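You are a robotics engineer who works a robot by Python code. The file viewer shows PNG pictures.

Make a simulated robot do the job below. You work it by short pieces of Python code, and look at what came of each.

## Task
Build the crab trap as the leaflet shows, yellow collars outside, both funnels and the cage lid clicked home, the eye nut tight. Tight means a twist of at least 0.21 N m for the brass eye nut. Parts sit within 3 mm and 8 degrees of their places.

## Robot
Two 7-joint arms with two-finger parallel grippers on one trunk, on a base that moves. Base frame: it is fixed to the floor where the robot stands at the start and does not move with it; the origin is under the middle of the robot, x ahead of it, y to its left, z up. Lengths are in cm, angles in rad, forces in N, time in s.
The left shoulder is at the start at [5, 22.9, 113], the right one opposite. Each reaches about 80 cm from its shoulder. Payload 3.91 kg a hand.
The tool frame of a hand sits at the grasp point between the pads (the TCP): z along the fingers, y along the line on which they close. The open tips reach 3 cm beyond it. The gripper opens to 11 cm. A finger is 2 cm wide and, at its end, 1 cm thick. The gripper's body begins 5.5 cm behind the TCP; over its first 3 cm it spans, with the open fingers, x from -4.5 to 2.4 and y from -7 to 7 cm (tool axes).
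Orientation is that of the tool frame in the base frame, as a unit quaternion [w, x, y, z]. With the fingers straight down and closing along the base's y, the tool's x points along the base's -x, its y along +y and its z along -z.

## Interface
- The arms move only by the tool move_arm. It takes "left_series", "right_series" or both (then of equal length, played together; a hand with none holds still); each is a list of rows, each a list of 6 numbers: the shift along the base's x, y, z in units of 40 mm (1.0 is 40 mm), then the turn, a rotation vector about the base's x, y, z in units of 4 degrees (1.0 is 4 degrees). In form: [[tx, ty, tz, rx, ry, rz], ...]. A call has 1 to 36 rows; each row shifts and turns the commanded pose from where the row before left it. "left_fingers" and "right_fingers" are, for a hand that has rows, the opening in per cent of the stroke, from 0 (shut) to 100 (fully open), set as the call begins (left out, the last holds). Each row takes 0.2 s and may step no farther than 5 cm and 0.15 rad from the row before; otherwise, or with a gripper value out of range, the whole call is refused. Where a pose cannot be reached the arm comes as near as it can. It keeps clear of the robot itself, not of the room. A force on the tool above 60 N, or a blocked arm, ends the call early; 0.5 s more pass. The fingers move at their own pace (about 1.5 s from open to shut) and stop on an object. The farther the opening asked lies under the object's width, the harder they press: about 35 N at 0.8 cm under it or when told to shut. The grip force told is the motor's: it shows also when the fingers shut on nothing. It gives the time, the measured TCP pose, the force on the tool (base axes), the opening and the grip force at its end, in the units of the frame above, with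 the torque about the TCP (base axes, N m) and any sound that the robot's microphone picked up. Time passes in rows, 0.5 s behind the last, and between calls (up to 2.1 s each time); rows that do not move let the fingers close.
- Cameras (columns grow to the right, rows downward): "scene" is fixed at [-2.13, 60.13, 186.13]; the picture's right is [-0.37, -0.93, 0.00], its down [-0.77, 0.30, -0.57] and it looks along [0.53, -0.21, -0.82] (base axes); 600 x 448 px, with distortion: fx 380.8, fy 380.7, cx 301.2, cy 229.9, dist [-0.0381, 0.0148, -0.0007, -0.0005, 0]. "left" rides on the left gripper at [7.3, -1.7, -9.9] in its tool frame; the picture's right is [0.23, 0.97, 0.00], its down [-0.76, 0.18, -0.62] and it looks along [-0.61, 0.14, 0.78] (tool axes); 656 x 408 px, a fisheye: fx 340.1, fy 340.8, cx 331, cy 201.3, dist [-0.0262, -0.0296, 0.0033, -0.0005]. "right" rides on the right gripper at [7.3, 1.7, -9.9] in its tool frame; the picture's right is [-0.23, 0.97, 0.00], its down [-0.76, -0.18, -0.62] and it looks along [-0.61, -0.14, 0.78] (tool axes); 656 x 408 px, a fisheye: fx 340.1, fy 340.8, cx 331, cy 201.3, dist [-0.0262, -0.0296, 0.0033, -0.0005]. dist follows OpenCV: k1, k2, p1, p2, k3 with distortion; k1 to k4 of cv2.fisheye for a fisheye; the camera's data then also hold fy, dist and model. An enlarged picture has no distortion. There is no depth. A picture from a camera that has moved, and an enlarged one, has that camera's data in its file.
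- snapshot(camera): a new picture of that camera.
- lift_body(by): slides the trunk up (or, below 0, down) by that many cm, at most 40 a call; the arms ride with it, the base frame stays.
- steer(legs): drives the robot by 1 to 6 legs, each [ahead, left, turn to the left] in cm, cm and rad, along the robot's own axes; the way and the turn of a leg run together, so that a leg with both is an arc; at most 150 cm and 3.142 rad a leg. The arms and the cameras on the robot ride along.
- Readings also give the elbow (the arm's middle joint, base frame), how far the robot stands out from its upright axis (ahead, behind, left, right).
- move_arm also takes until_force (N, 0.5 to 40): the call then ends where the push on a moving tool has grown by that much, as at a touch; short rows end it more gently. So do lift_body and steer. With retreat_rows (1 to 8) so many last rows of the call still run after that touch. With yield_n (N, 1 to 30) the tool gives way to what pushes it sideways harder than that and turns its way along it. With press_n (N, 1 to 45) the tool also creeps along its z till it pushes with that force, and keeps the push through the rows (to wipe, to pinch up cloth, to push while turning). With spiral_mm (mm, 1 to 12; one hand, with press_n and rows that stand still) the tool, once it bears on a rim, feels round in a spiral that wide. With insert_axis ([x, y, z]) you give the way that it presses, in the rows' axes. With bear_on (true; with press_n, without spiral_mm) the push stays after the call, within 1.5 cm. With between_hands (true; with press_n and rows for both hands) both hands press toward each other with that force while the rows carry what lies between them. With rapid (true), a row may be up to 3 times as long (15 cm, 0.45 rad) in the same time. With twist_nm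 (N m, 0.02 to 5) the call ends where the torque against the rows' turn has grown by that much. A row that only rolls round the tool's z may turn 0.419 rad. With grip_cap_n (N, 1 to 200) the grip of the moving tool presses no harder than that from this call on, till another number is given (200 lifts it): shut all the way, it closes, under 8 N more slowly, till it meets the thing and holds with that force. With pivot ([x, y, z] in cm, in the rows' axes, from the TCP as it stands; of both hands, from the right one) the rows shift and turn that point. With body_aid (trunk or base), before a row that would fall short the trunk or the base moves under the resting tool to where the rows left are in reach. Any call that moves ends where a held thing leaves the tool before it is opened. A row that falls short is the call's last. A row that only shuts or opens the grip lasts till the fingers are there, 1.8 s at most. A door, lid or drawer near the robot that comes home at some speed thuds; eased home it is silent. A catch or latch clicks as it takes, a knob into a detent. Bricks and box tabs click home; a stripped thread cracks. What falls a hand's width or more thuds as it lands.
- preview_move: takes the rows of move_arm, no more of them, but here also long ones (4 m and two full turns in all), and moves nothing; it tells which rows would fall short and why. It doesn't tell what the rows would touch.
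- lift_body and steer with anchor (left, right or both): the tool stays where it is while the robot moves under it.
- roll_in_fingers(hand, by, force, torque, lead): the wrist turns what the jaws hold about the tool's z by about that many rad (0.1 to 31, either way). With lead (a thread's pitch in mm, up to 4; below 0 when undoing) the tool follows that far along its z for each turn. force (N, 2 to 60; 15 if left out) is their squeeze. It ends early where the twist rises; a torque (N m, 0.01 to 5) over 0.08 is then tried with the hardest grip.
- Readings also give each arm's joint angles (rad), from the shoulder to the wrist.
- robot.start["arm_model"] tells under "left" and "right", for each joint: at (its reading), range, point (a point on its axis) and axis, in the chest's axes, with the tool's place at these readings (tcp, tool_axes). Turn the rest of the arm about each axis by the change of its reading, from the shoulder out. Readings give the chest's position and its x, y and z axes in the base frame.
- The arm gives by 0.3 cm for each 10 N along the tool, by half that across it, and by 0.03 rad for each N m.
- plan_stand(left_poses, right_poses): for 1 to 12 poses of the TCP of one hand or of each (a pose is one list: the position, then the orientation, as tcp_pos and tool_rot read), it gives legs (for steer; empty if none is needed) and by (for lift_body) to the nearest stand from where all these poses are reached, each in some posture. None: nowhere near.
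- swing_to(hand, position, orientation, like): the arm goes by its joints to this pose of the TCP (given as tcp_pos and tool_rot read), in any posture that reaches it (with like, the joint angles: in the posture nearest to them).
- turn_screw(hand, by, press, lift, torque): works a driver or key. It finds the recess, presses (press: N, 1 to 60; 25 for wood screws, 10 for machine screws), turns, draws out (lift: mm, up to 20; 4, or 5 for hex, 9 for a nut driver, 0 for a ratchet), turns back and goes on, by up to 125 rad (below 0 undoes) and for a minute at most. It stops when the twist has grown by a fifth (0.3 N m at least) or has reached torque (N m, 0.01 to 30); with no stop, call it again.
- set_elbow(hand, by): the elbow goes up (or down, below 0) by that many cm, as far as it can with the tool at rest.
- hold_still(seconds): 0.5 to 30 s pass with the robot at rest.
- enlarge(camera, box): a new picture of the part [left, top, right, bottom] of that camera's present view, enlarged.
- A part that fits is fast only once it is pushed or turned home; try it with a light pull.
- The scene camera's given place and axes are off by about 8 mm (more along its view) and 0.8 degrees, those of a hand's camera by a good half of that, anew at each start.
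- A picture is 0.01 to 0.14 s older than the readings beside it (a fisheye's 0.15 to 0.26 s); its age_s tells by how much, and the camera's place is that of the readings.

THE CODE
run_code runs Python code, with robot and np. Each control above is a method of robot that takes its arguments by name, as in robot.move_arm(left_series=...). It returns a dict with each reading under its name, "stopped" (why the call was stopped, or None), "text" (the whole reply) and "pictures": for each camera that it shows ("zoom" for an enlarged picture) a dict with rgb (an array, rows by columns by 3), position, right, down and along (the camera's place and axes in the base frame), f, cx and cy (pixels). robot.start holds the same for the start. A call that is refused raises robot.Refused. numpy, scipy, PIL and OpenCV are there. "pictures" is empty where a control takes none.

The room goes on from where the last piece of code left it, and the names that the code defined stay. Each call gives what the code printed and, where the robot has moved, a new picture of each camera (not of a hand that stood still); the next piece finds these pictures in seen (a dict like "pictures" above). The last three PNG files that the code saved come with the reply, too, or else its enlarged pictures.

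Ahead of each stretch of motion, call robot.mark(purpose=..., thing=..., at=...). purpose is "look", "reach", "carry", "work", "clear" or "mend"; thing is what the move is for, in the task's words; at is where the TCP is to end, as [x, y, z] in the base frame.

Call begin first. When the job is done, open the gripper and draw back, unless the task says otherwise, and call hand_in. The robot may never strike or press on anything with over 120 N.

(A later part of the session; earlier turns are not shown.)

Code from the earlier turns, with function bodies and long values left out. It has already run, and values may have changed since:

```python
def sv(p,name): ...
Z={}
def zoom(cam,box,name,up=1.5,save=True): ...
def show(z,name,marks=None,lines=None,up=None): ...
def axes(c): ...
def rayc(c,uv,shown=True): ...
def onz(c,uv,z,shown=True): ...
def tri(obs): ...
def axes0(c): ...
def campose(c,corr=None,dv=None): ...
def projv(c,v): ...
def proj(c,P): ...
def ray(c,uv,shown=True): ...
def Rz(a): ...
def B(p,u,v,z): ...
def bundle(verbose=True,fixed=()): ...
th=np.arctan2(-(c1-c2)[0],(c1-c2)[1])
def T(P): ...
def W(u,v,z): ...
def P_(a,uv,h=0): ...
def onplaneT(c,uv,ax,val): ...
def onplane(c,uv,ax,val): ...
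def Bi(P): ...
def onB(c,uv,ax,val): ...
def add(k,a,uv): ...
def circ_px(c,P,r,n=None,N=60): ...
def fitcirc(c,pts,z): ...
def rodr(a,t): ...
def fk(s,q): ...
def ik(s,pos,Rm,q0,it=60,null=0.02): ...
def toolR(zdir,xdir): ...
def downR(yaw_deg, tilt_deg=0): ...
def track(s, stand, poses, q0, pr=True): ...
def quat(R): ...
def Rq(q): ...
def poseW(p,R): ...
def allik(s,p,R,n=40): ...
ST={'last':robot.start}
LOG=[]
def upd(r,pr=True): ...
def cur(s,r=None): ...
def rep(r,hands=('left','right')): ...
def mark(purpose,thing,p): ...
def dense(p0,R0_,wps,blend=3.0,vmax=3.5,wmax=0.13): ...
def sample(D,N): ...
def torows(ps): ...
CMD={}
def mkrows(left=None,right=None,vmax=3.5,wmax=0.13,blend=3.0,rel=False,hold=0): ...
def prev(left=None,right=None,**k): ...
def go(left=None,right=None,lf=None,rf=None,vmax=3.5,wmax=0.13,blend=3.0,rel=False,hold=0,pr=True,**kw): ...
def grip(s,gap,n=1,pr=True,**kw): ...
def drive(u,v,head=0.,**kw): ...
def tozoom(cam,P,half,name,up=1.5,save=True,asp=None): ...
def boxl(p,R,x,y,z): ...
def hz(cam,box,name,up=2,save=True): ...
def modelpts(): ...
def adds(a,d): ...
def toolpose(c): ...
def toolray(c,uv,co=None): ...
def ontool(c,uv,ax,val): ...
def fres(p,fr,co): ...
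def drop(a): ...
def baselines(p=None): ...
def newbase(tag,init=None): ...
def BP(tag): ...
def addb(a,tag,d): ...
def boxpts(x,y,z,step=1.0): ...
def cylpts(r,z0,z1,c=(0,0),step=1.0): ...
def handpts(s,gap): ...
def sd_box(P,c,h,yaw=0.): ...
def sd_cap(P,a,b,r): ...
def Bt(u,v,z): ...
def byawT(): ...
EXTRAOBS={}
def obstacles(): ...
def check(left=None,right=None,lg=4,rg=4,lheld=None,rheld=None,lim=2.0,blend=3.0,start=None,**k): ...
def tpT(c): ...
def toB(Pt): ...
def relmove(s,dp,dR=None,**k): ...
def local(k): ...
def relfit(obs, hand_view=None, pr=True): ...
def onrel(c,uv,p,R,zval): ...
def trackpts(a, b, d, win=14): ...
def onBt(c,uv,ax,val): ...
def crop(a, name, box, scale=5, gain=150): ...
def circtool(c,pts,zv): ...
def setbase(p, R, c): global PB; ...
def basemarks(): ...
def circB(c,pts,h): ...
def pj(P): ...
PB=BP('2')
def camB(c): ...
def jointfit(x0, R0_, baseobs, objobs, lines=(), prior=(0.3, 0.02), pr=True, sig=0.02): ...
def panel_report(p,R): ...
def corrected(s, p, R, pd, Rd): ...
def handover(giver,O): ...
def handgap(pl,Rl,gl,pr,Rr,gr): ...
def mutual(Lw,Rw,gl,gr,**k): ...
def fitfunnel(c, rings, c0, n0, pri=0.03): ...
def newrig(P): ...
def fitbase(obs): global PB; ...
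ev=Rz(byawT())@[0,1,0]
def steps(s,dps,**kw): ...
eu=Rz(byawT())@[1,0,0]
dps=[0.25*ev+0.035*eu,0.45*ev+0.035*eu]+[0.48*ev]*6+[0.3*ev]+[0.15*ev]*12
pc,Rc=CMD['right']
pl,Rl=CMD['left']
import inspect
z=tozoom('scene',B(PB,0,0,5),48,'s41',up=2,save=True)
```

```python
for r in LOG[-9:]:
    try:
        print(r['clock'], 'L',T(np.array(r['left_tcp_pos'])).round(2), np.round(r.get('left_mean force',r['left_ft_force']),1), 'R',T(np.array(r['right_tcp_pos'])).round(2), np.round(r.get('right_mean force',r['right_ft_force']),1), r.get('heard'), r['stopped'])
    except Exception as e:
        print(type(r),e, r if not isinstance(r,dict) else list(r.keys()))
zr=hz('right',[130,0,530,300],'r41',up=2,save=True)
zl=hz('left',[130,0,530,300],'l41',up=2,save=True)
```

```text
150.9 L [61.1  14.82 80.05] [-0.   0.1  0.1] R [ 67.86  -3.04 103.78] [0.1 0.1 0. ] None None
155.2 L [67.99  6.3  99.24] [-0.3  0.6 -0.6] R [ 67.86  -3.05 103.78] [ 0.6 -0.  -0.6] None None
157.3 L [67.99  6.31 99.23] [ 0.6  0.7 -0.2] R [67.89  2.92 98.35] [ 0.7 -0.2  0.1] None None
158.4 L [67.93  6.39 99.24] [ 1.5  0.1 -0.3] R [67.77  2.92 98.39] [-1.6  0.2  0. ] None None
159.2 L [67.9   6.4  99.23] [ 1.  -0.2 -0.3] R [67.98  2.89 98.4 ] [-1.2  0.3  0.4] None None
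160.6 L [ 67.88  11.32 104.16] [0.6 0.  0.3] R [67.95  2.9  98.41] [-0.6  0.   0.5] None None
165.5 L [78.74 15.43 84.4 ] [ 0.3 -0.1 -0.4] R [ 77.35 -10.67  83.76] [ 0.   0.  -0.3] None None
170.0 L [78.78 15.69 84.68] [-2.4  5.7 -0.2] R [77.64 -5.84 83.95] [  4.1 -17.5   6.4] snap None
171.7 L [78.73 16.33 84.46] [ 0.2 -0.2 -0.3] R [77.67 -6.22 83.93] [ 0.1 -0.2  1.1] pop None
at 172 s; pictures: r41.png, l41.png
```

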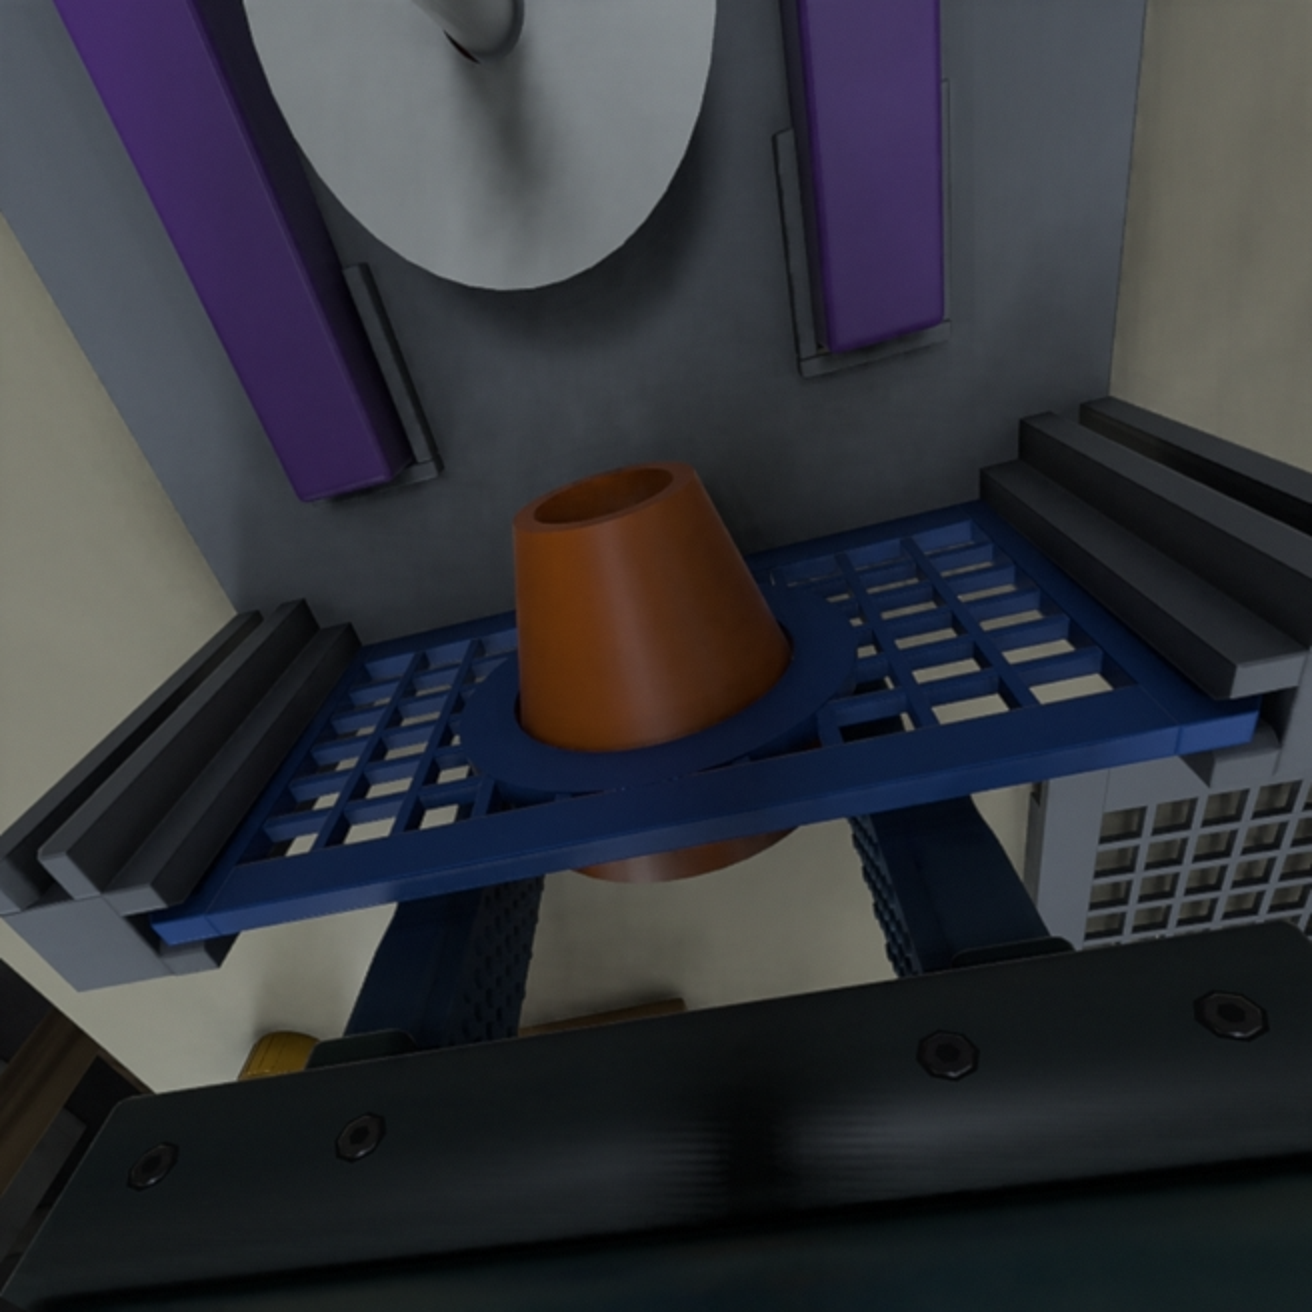

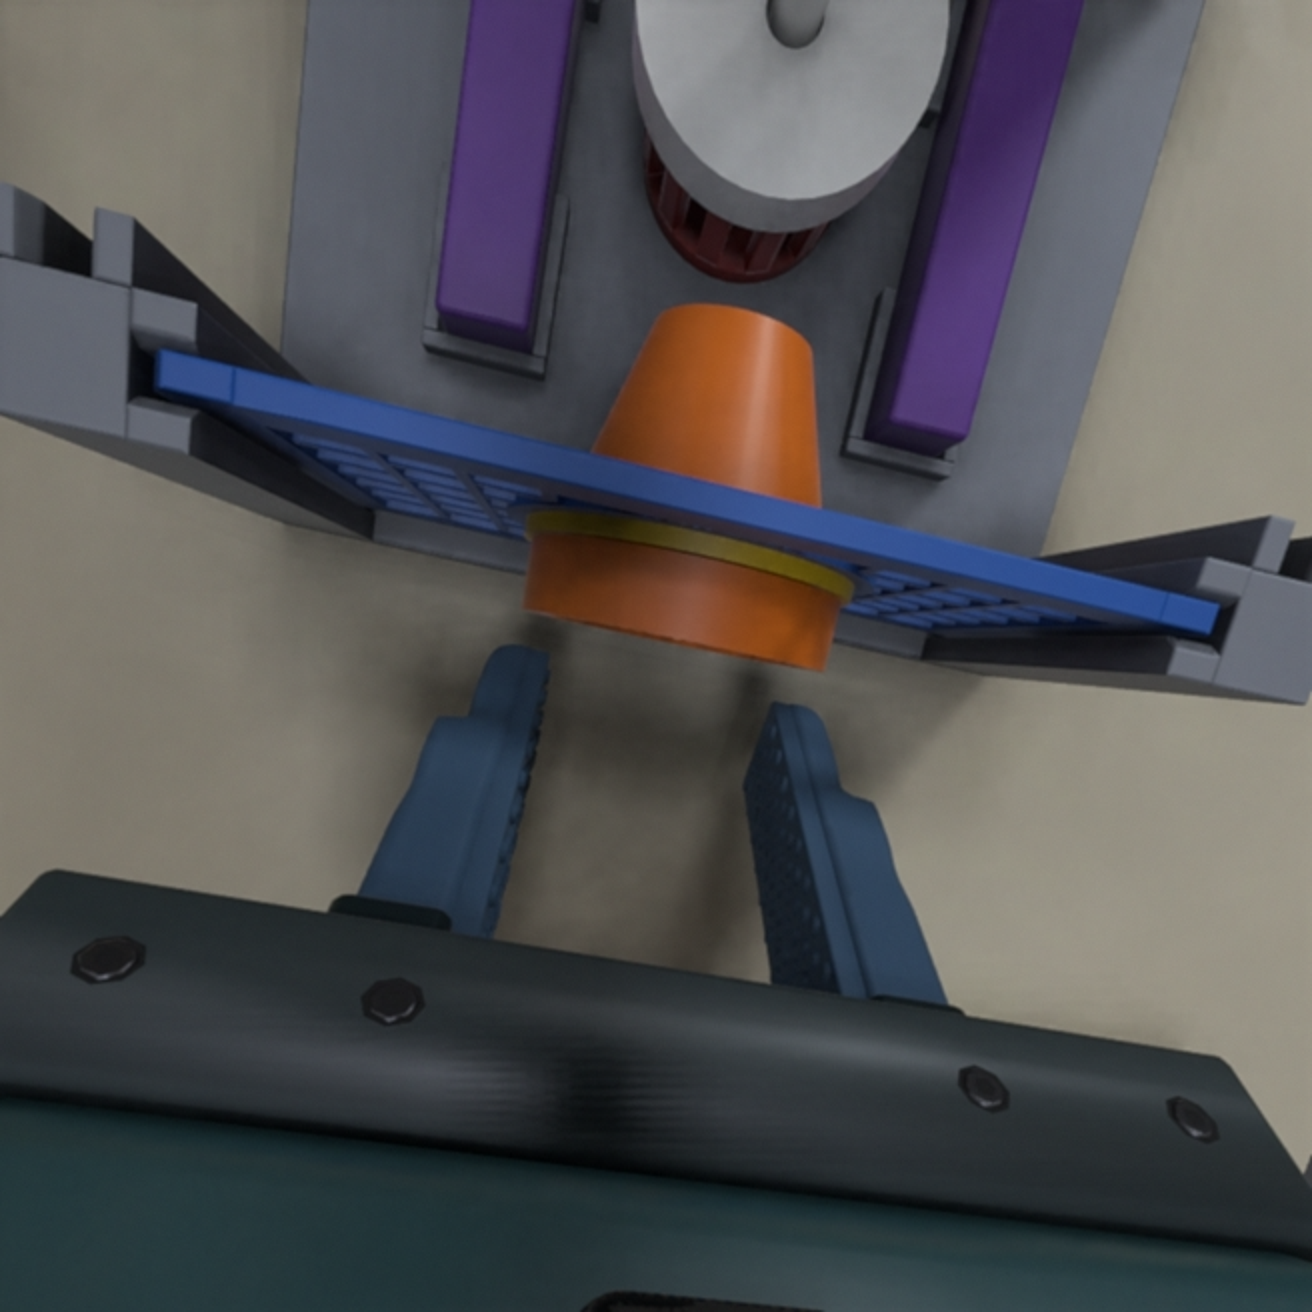

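```python
import copy
PBold=copy.deepcopy(PB)
res=fitbase([('s41',{'rod':(594,279),'post_nr':(1052,409),'post_nl':(529,731)})])
print(res)
print(Bt(0,0,0),byawT())
show(Z['s41'],'s41m',marks=basemarks())
```

```text
base [78.111  3.89  76.86 ] -2.4976981899065254 res [0.06 0.04 0.03]
None
[78.111  3.89  76.86 ] -0.04359305713497147
at 172 s; pictures: s41m.png
```

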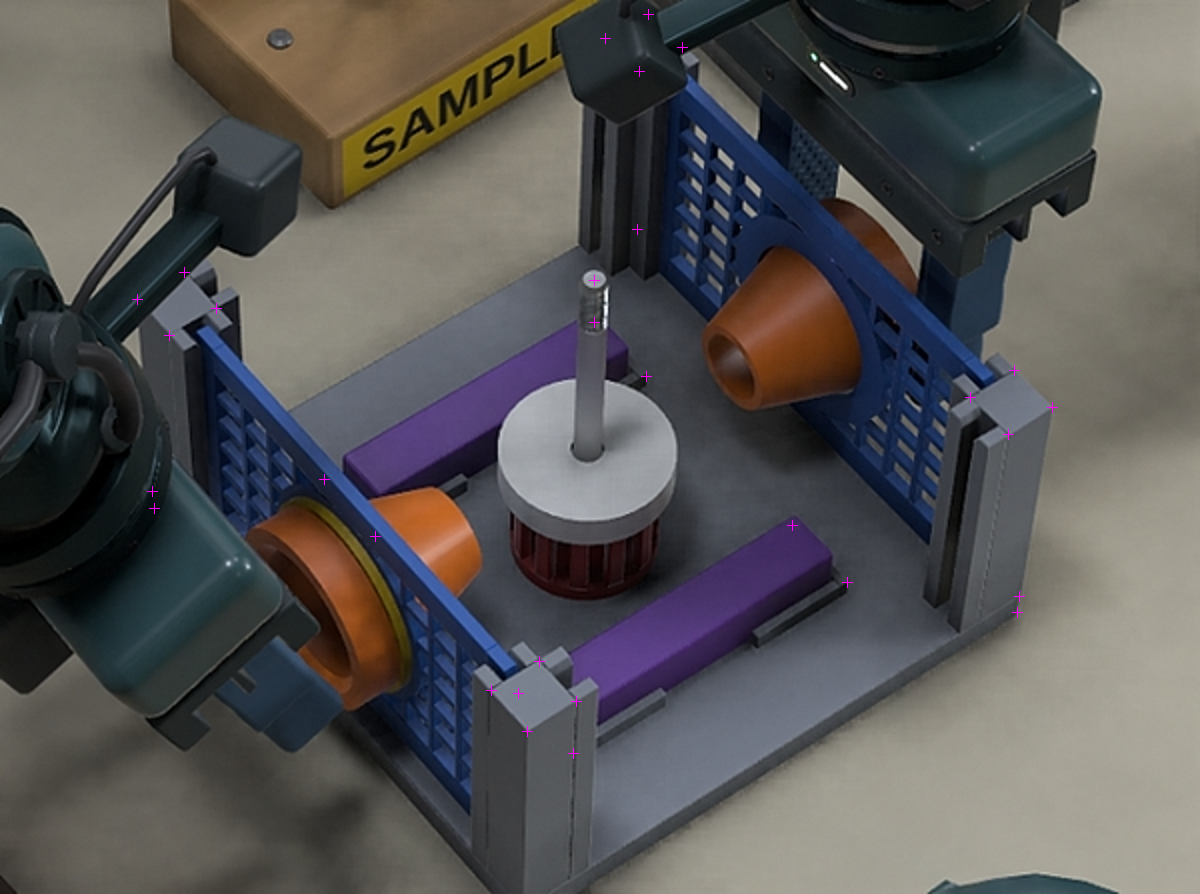

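```python
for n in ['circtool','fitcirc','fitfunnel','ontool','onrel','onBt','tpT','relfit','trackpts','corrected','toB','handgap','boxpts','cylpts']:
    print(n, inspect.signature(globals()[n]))
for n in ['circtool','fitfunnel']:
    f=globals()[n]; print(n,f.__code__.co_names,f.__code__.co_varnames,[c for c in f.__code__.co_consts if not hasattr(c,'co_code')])
print([k for k in Z.keys()][-20:])
z=hz('right',[270,90,390,210],'r41b',up=2,save=True)
```

```text
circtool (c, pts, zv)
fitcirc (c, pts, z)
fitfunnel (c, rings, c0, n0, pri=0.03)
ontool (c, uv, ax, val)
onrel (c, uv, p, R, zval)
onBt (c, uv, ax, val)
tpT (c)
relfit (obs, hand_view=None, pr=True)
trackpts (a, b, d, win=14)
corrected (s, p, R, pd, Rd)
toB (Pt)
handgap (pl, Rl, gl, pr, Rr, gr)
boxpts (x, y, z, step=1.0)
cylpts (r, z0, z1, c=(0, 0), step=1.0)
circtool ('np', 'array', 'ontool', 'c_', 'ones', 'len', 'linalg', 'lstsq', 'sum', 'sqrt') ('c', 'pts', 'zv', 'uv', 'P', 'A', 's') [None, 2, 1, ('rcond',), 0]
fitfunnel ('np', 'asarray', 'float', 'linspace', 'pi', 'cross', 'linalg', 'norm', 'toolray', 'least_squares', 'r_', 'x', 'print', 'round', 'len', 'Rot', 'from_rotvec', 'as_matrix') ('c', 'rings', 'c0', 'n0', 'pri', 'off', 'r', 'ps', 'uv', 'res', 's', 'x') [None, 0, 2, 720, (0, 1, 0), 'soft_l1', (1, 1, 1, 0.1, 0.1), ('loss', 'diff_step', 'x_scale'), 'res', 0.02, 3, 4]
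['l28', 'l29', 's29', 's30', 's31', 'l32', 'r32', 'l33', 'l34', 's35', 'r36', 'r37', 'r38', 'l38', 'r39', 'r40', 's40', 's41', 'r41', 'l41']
at 172 s; pictures: r41b.png
```

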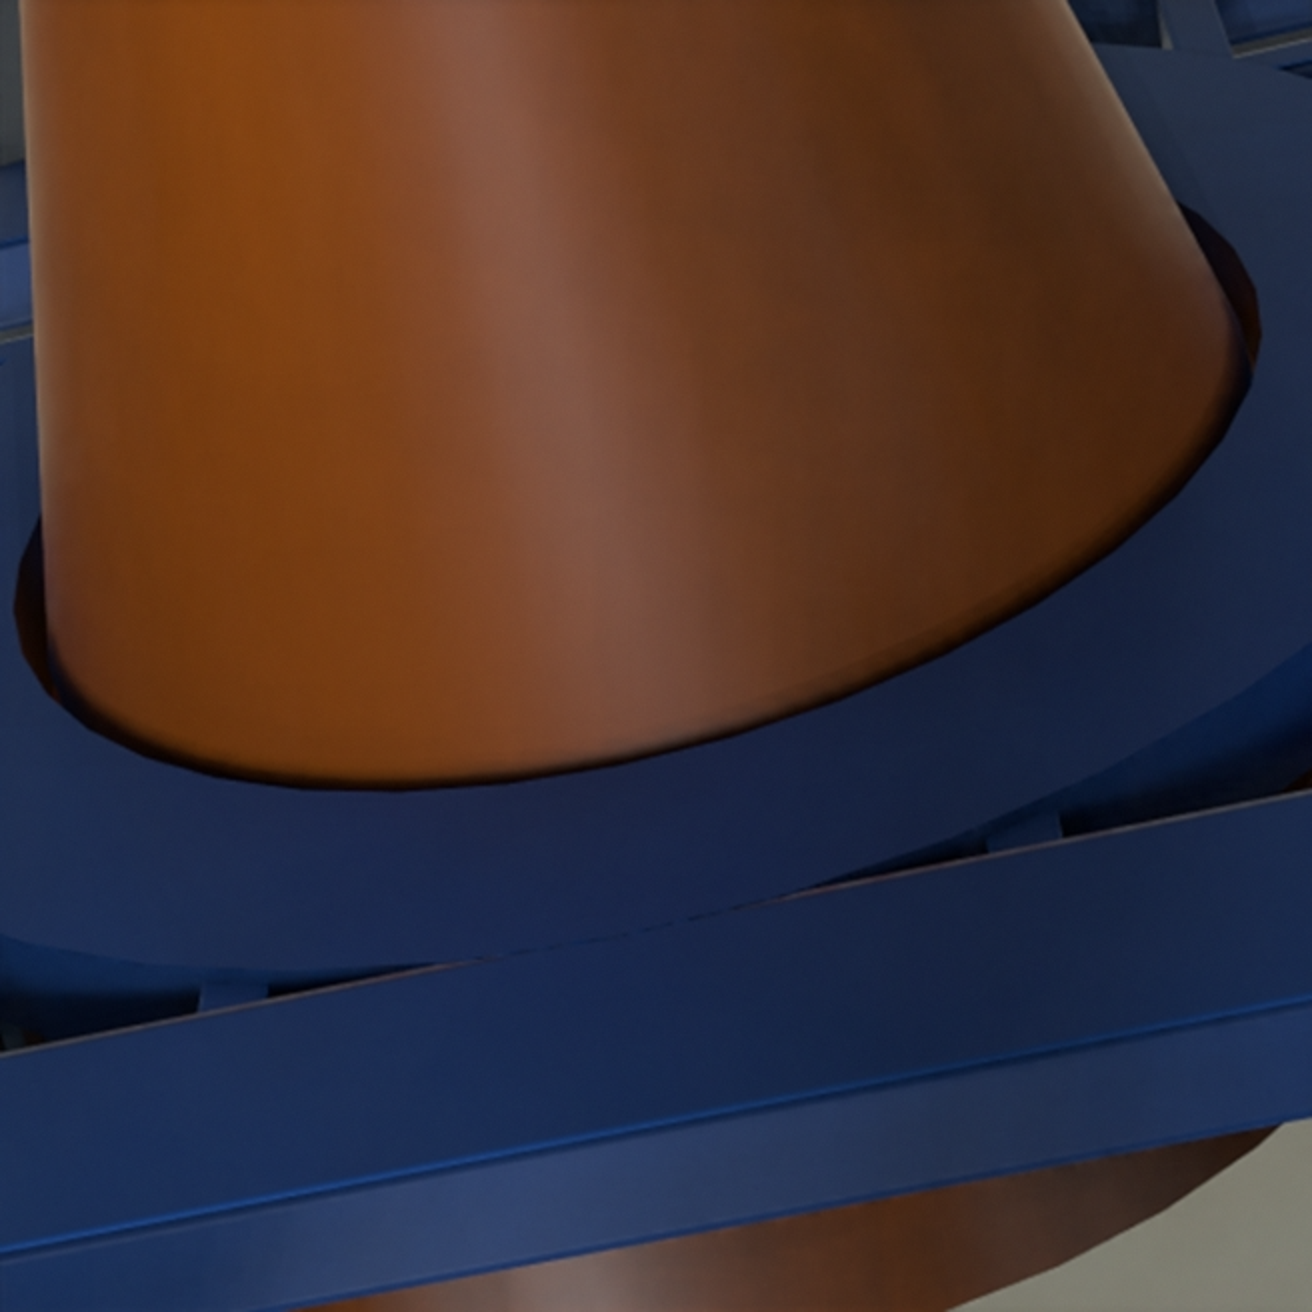

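```python
for k in ['r39','r40','r41']:
    c=Z[k]; print(k,c['rgb'].shape,c['f'],c['cx'],c['cy'],[kk for kk in c.keys()])
show(Z['r39'],'r39s'); show(Z['r40'],'r40s')
```

```text
r39 (656, 656, 3) 956.5 331.5 597.5 ['position', 'right', 'down', 'along', 'f', 'cx', 'cy', 'age_s', 'rgb', 'up', 'cam', 'view']
r40 (656, 656, 3) 956.5 331.5 597.5 ['position', 'right', 'down', 'along', 'f', 'cx', 'cy', 'age_s', 'rgb', 'up', 'cam', 'view']
r41 (656, 656, 3) 397.4 330.2 423.7 ['position', 'right', 'down', 'along', 'f', 'cx', 'cy', 'age_s', 'rgb', 'up', 'cam', 'view']
at 172 s; pictures: r39s.png, r40s.png
```

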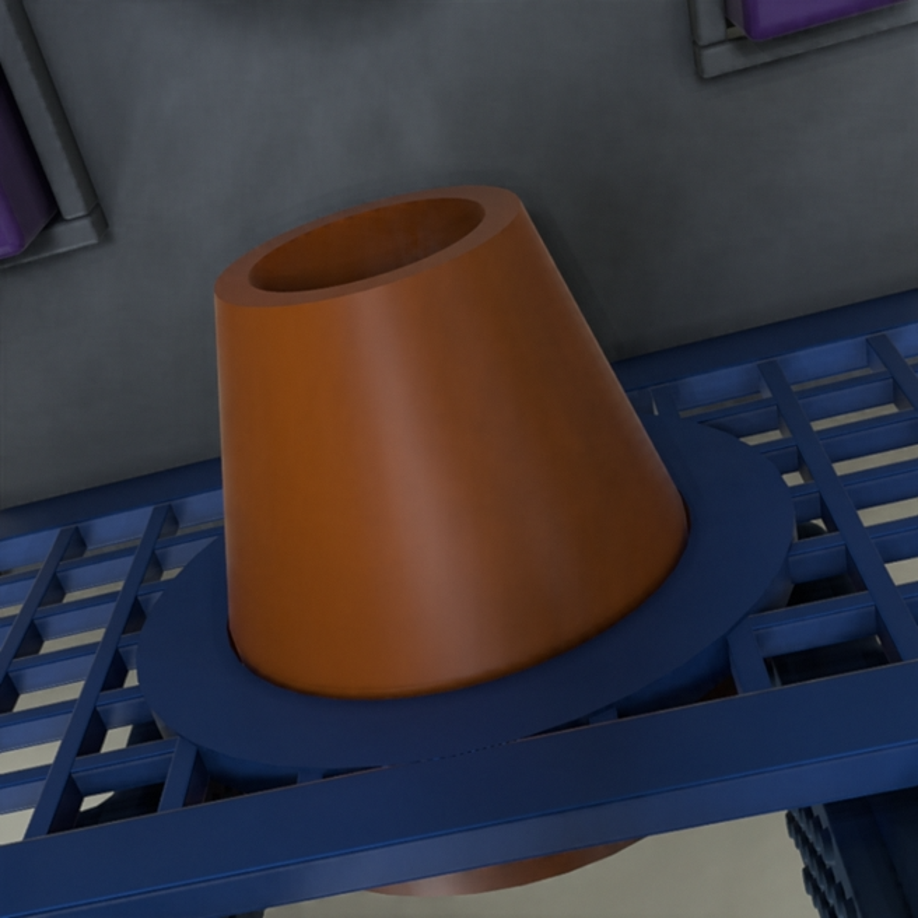

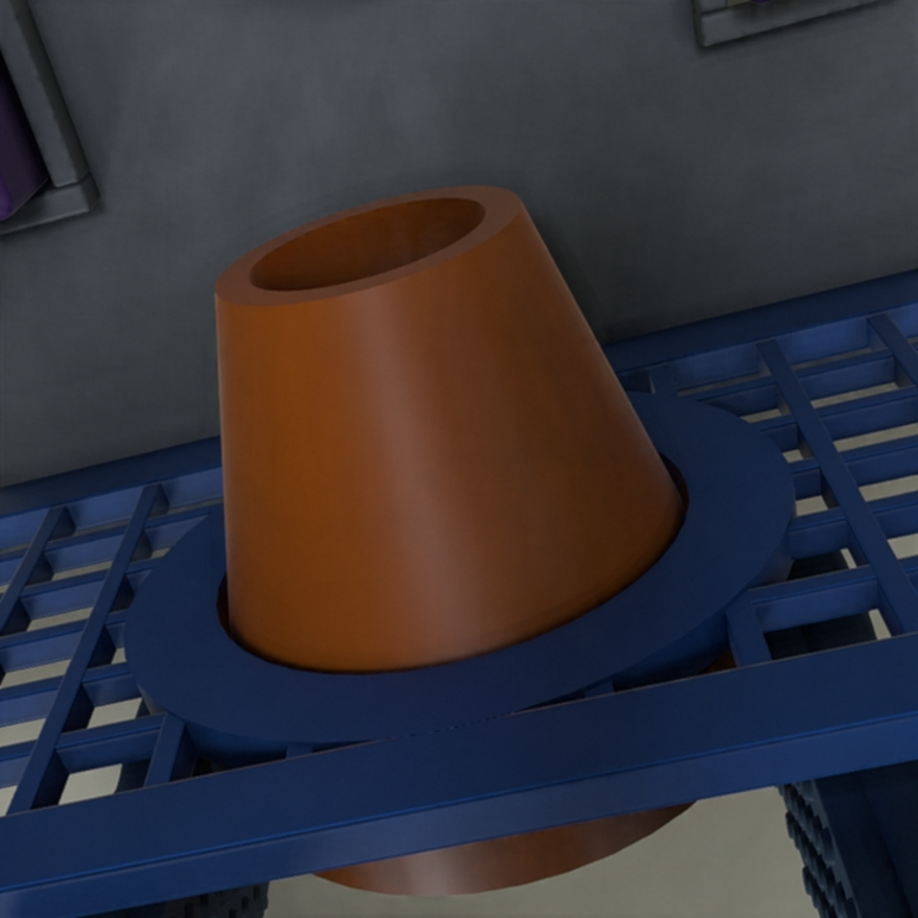

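```python
ev=np.array([-np.sin(byawT()),np.cos(byawT()),0]); eu=np.array([np.cos(byawT()),np.sin(byawT()),0])
pR,RR=CMD['right']; pL,RL=CMD['left']
pR=pR.copy(); pL=pL.copy()
home=pR+ev*0.29
mark('mend','right funnel',home)
r=go(left=[(pL-0.8*ev,RL)],right=[(pR-2.6*ev+np.array([0,0,0.02]),RR,0),(pR-0.35*ev+np.array([0,0,0.03]),RR)],vmax=1.4,rel=True)
print(r.get('heard'))
mark('work','right funnel',home)
r=steps('right',[ev*0.15]*10+[ev*0]*2,until_force=28)
print(r.get('heard'),r['stopped'],CMD['right'][0],cur('right')[0],cur('left')[0])
print(r['text'])
z=hz('right',[270,90,390,210],'r42',up=1.4,save=True)
```

```text
t 173.2 stopped: None chest [ 33.918   4.955 113.51 ]
 left: p[78.73 15.72 84.51] x[-0.048 -0.911  0.411] z[-0.021 -0.41  -0.912] F[ 1.1  1.5 -0.3] M[ 0.02 -0.04  0.04] gap 4.09 grip 0.0 q[ 1.33  0.75 -1.62  1.76 -1.52  1.05 -0.69] el[ 62.  48. 108.]
 right: p[77.8  -6.46 83.9 ] x[0.046 0.999 0.002] z[ 0.003  0.002 -1.   ] F[0.1 0.6 0.2] M[-0.02  0.01 -0.01] gap 5.49 grip 35.1 q[ 1.39  0.59 -1.68  1.78 -1.77  1.4  -0.31] el[ 65. -34. 108.]
 | left joints allow a turn about the tool's z of: [2.269, -3.665] / right joints allow a turn about the tool's z of: [3.316, -2.618]
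None
t 175.8 stopped: None chest [ 33.875   4.769 113.49 ]
 left: p[78.72 15.71 84.54] x[-0.047 -0.912  0.407] z[-0.018 -0.406 -0.914] F[ 0.2  3.4 -0.1] M[ 0.11 -0.03  0.1 ] gap 4.09 grip 0.0 q[ 1.33  0.75 -1.62  1.76 -1.52  1.05 -0.69] el[ 62.  48. 108.]
 right: p[77.69 -5.8  84.04] x[ 0.049  0.999 -0.012] z[ 0.003 -0.012 -1.   ] F[ -3.4 -14.1   4.6] M[-0.09  0.04  0.04] gap 5.49 grip 34.8 q[ 1.39  0.56 -1.68  1.76 -1.77  1.42 -0.29] el[ 66. -33. 108.]
 | right joints allow a turn about the tool's z of: [3.316, -2.618] / heard: snap
snap None [77.734 -4.986 83.95 ] [77.686 -5.799 84.04 ] [78.718 15.714 84.54 ]
clock: 175.8
left_tcp_pos: [69.27, 40.56, 84.54]
left_tool_rot: [0.124, 0.782, -0.588, 0.167]
left_ft_force: [-0.9, 3.3, -0.1]
left_mean force: [-1.51, 3.64, -0.42]
left_moment: [0.11, 0.01, 0.1]
left_finger_gap: 4.09
left_gripper_force: 0.0
left_joint angles: [1.332, 0.754, -1.625, 1.756, -1.518, 1.052, -0.689]
left_elbow: [43.12, 65.5, 107.52]
right_tcp_pos: [75.32, 19.89, 84.04]
right_tool_rot: [0.006, 0.6, 0.8, -0.002]
right_ft_force: [1.4, -14.4, 4.6]
right_mean force: [1.93, -14.94, 5.36]
right_moment: [-0.1, 0.01, 0.04]
right_finger_gap: 5.49
right_gripper_force: 34.8
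right_joint angles: [1.391, 0.557, -1.677, 1.763, -1.768, 1.415, -0.288]
right_elbow: [73.25, -9.2, 108.11]
right joints allow a turn about the tool's z of: [3.316, -2.618]
trunk travel left (down, up): [-35.4, 14.9]
robot x, y, heading: [30.65, 15.31, 0.333]
stands out: [50.7, 29.5, 48.8, 43.7]
chest position: [30.46, 15.57, 113.49]
chest axes: [[0.9444, 0.3287, 0.0006], [-0.3287, 0.9444, 0.0009], [-0.0003, -0.001, 1.0]]
heard: snap
at 176 s; pictures: scene, right, left, r42.png
```

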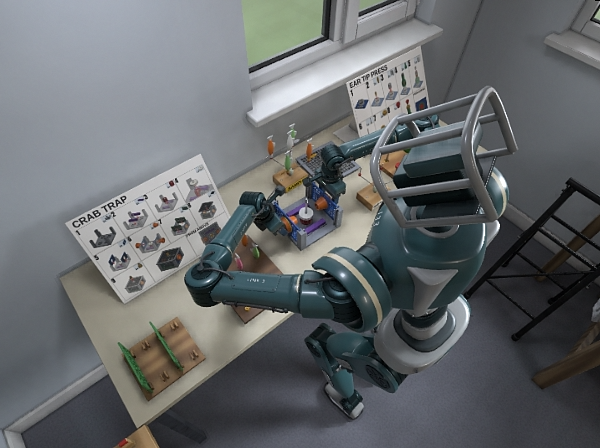

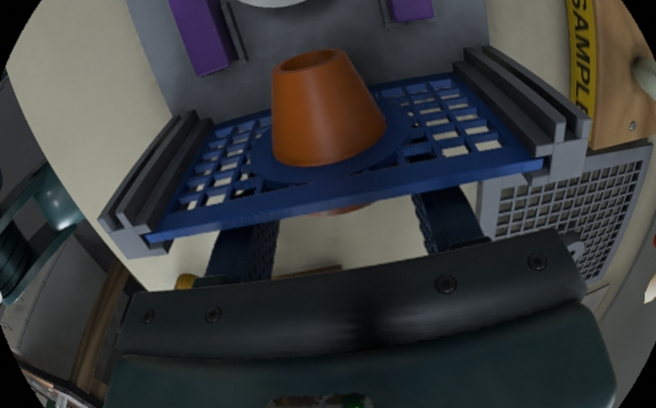

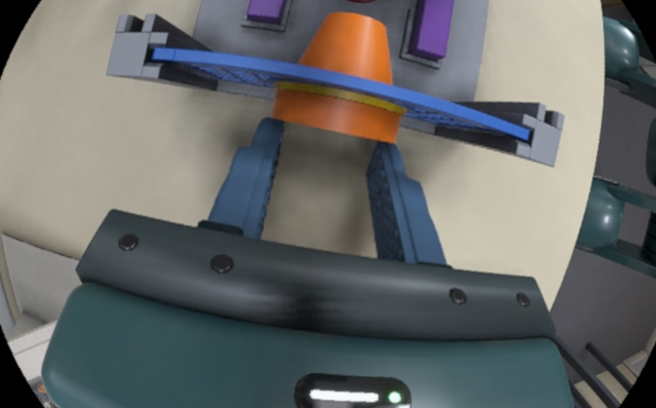

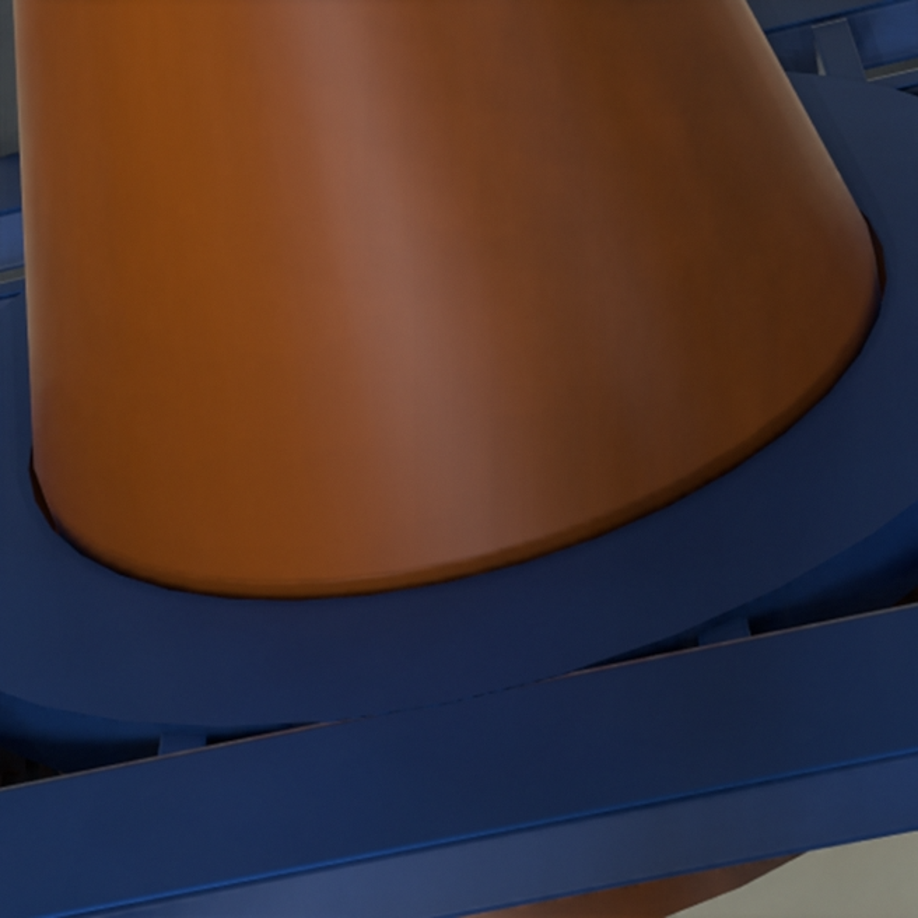

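```python
mark('work','right funnel',cur('right')[0]-0.15*ev)
r=steps('right',[-ev*0.2]*4+[ev*0]*2)
print(r.get('heard'),r['stopped'],CMD['right'][0],cur('right')[0], T(np.array(r['right_mean force']))-T(np.zeros(3)))
z=hz('right',[270,90,390,210],'r43',up=1.4,save=True)
```

```text
t 177.1 stopped: None chest [ 34.025   4.897 113.47 ]
 left: p[78.72 15.74 84.53] x[-0.05  -0.911  0.409] z[-0.02  -0.409 -0.912] F[0.5 3.  0. ] M[0.06 0.02 0.06] gap 4.09 grip 0.0 q[ 1.33  0.75 -1.62  1.76 -1.52  1.05 -0.69] el[ 62.  48. 108.]
 right: p[77.76 -5.86 83.98] x[0.049 0.999 0.001] z[ 0.002  0.001 -1.   ] F[-0.8 -1.1  2.1] M[ 0.    0.04 -0.03] gap 5.49 grip 35.1 q[ 1.39  0.57 -1.67  1.77 -1.77  1.4  -0.3 ] el[ 66. -33. 108.]
 | right joints allow a turn about the tool's z of: [3.316, -2.618]
None None [77.699 -5.785 83.95 ] [77.761 -5.857 83.98 ] [-1.467 -0.297  2.13 ]
at 177 s; pictures: scene, r43.png
```

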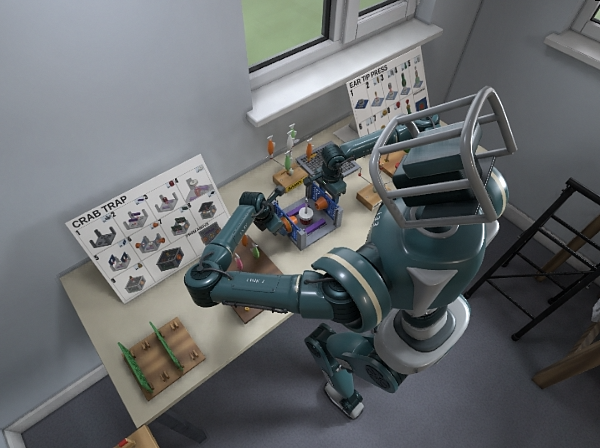

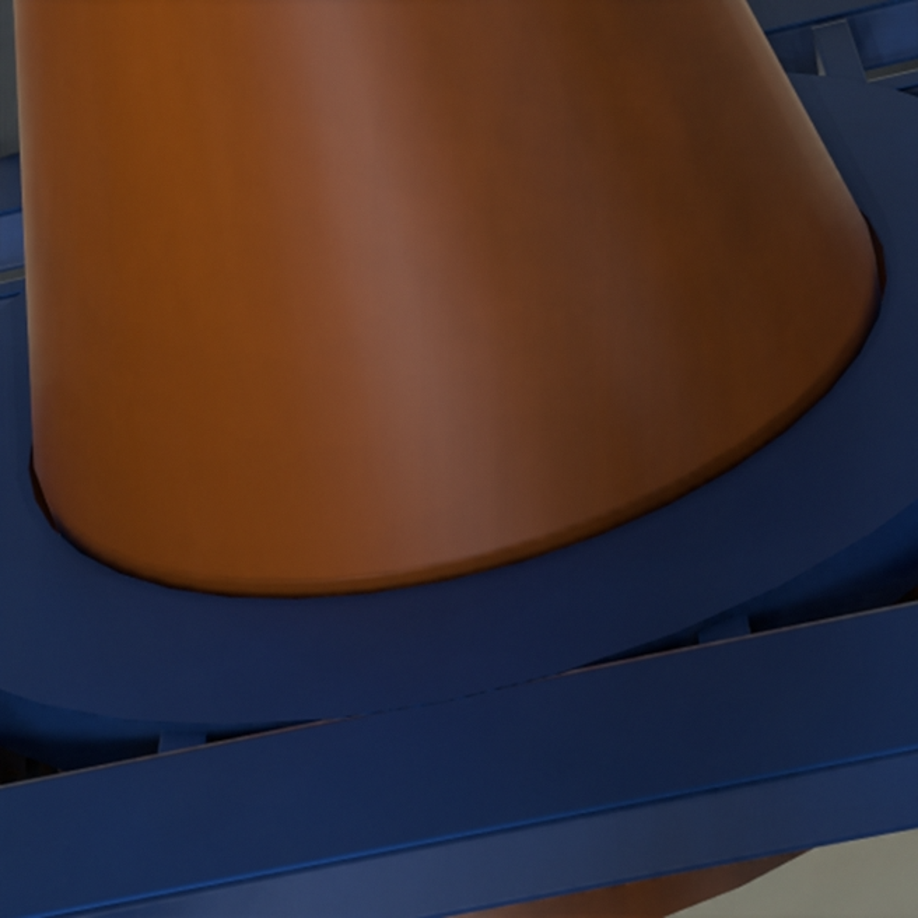

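```python
r=steps('right',[-ev*0.05]*4+[ev*0]*2,until_force=2.5)
print(r.get('heard'),r['stopped'],CMD['right'][0],cur('right')[0], T(np.array(r.get('right_mean force',r['right_ft_force'])))-T(np.zeros(3)))
z=hz('right',[270,90,390,210],'r44',up=1.4,save=True)
```

```text
t 178.1 stopped: stopped in row 2 (right hand): the force on the tool changed by as much as was asked; the commanded pose now lies on the row's line, as far along as the tool got chest [ 34.04    4.881 113.47 ]
 left: p[78.74 15.75 84.53] x[-0.05  -0.911  0.409] z[-0.02  -0.409 -0.912] F[0.1 1.9 0. ] M[ 0.05 -0.01  0.08] gap 4.09 grip 0.0 q[ 1.33  0.75 -1.62  1.76 -1.52  1.05 -0.7 ] el[ 62.  48. 108.]
 right: p[77.76 -5.87 83.99] x[0.049 0.999 0.001] z[ 0.004  0.001 -1.   ] F[ 1.   0.5 -0.2] M[ 0.04 -0.01 -0.04] gap 5.49 grip 34.8 q[ 1.39  0.57 -1.67  1.77 -1.77  1.4  -0.3 ] el[ 66. -33. 108.]
 | right joints allow a turn about the tool's z of: [3.316, -2.618] / stopped in row 2 (right hand): the force on the tool changed by as much as was asked; the commanded pose now lies on the row's line, as far along as the tool got
None stopped in row 2 (right hand): the force on the tool changed by as much as was asked; the commanded pose now lies on the row's line, as far along as the tool got [77.758 -5.866 83.99 ] [77.758 -5.866 83.99 ] [ 1.017  0.495 -0.2  ]
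at 178 s; pictures: scene, r44.png
```

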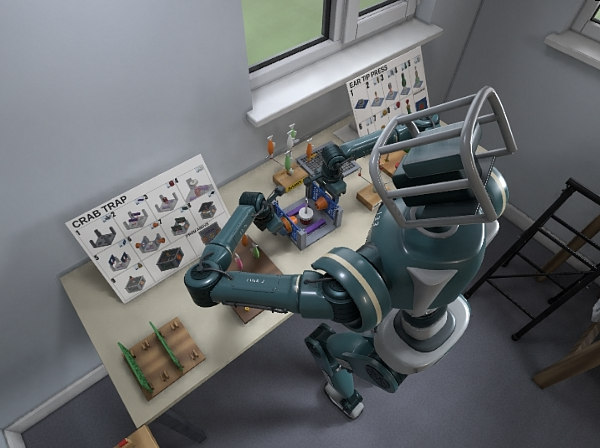

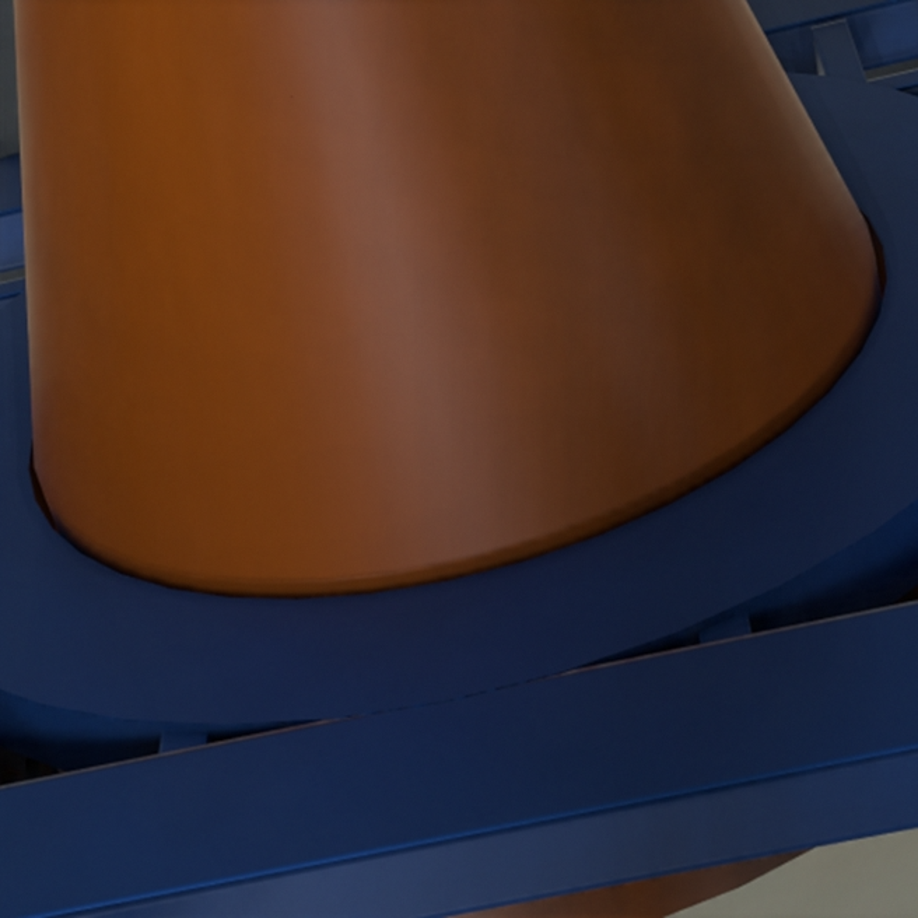

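```python
r=steps('right',[-ev*0.05]*3+[ev*0]*3)
print(r.get('heard'),r['stopped'],CMD['right'][0],cur('right')[0], T(np.array(r.get('right_mean force',r['right_ft_force'])))-T(np.zeros(3)))
z=hz('right',[270,90,390,210],'r45',up=1.4,save=True)
```

```text
t 179.4 stopped: None chest [ 34.034   4.893 113.47 ]
 left: p[78.72 15.75 84.51] x[-0.05  -0.91   0.412] z[-0.023 -0.411 -0.911] F[0.3 0.6 0.6] M[0.01 0.02 0.03] gap 4.09 grip 0.1 q[ 1.33  0.75 -1.62  1.76 -1.52  1.05 -0.7 ] el[ 62.  48. 108.]
 right: p[77.76 -5.88 83.98] x[0.049 0.999 0.004] z[ 0.005  0.003 -1.   ] F[-0.5  2.6  2.1] M[ 0.04  0.03 -0.14] gap 5.49 grip 34.8 q[ 1.39  0.57 -1.67  1.77 -1.77  1.4  -0.3 ] el[ 66. -33. 108.]
 | right joints allow a turn about the tool's z of: [3.316, -2.618]
None None [77.751 -6.016 83.99 ] [77.764 -5.879 83.98 ] [-0.267  3.023  1.84 ]
at 179 s; pictures: scene, r45.png
```

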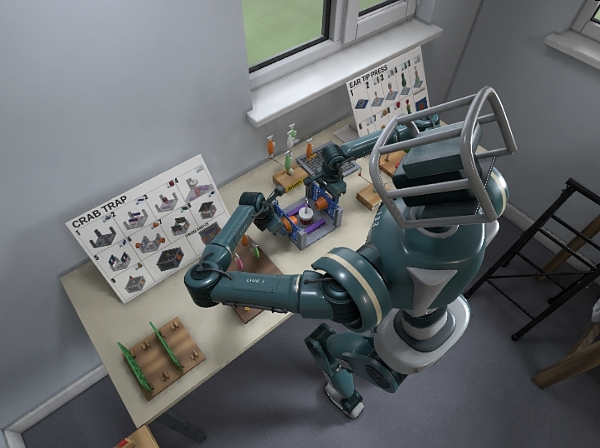

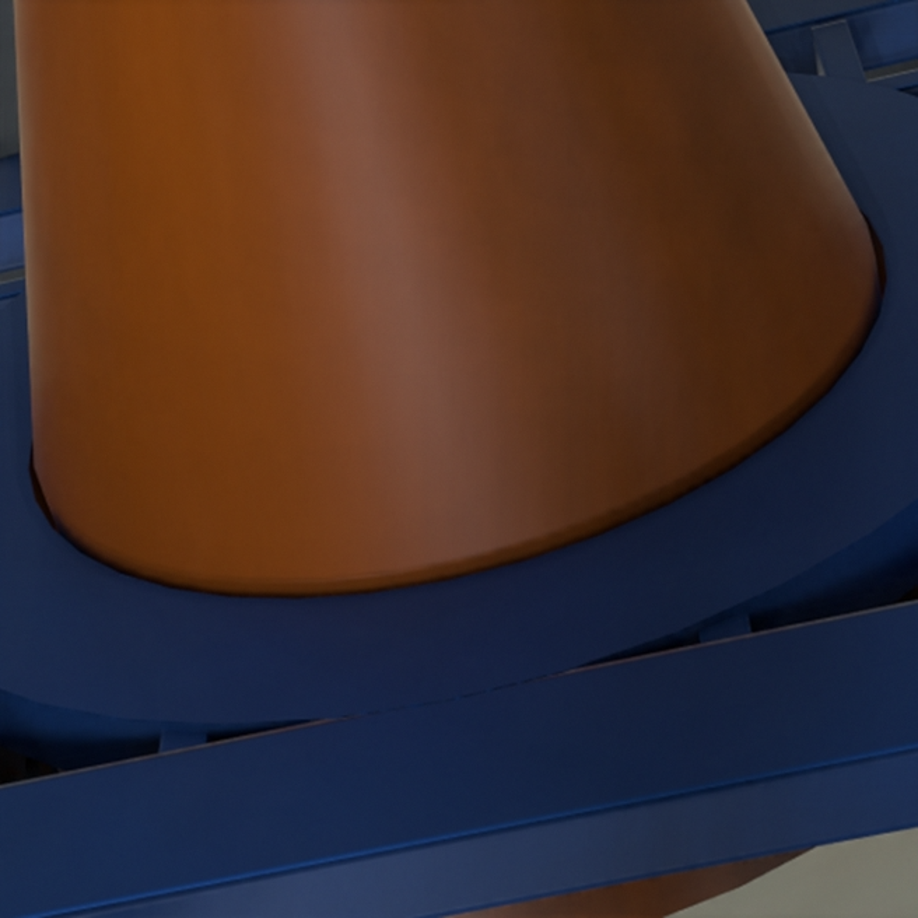

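```python
z=hz('scene',[90,190,230,305],'leaf2',up=2.2,save=True)
z=hz('scene',[105,310,215,405],'rack2',up=2,save=True)
print(EXTRAOBS.keys())
```

```text
dict_keys(['g1', 'g2', 'pR', 'pL', 'newrig', 'fL'])
at 179 s; pictures: leaf2.png, rack2.png
```

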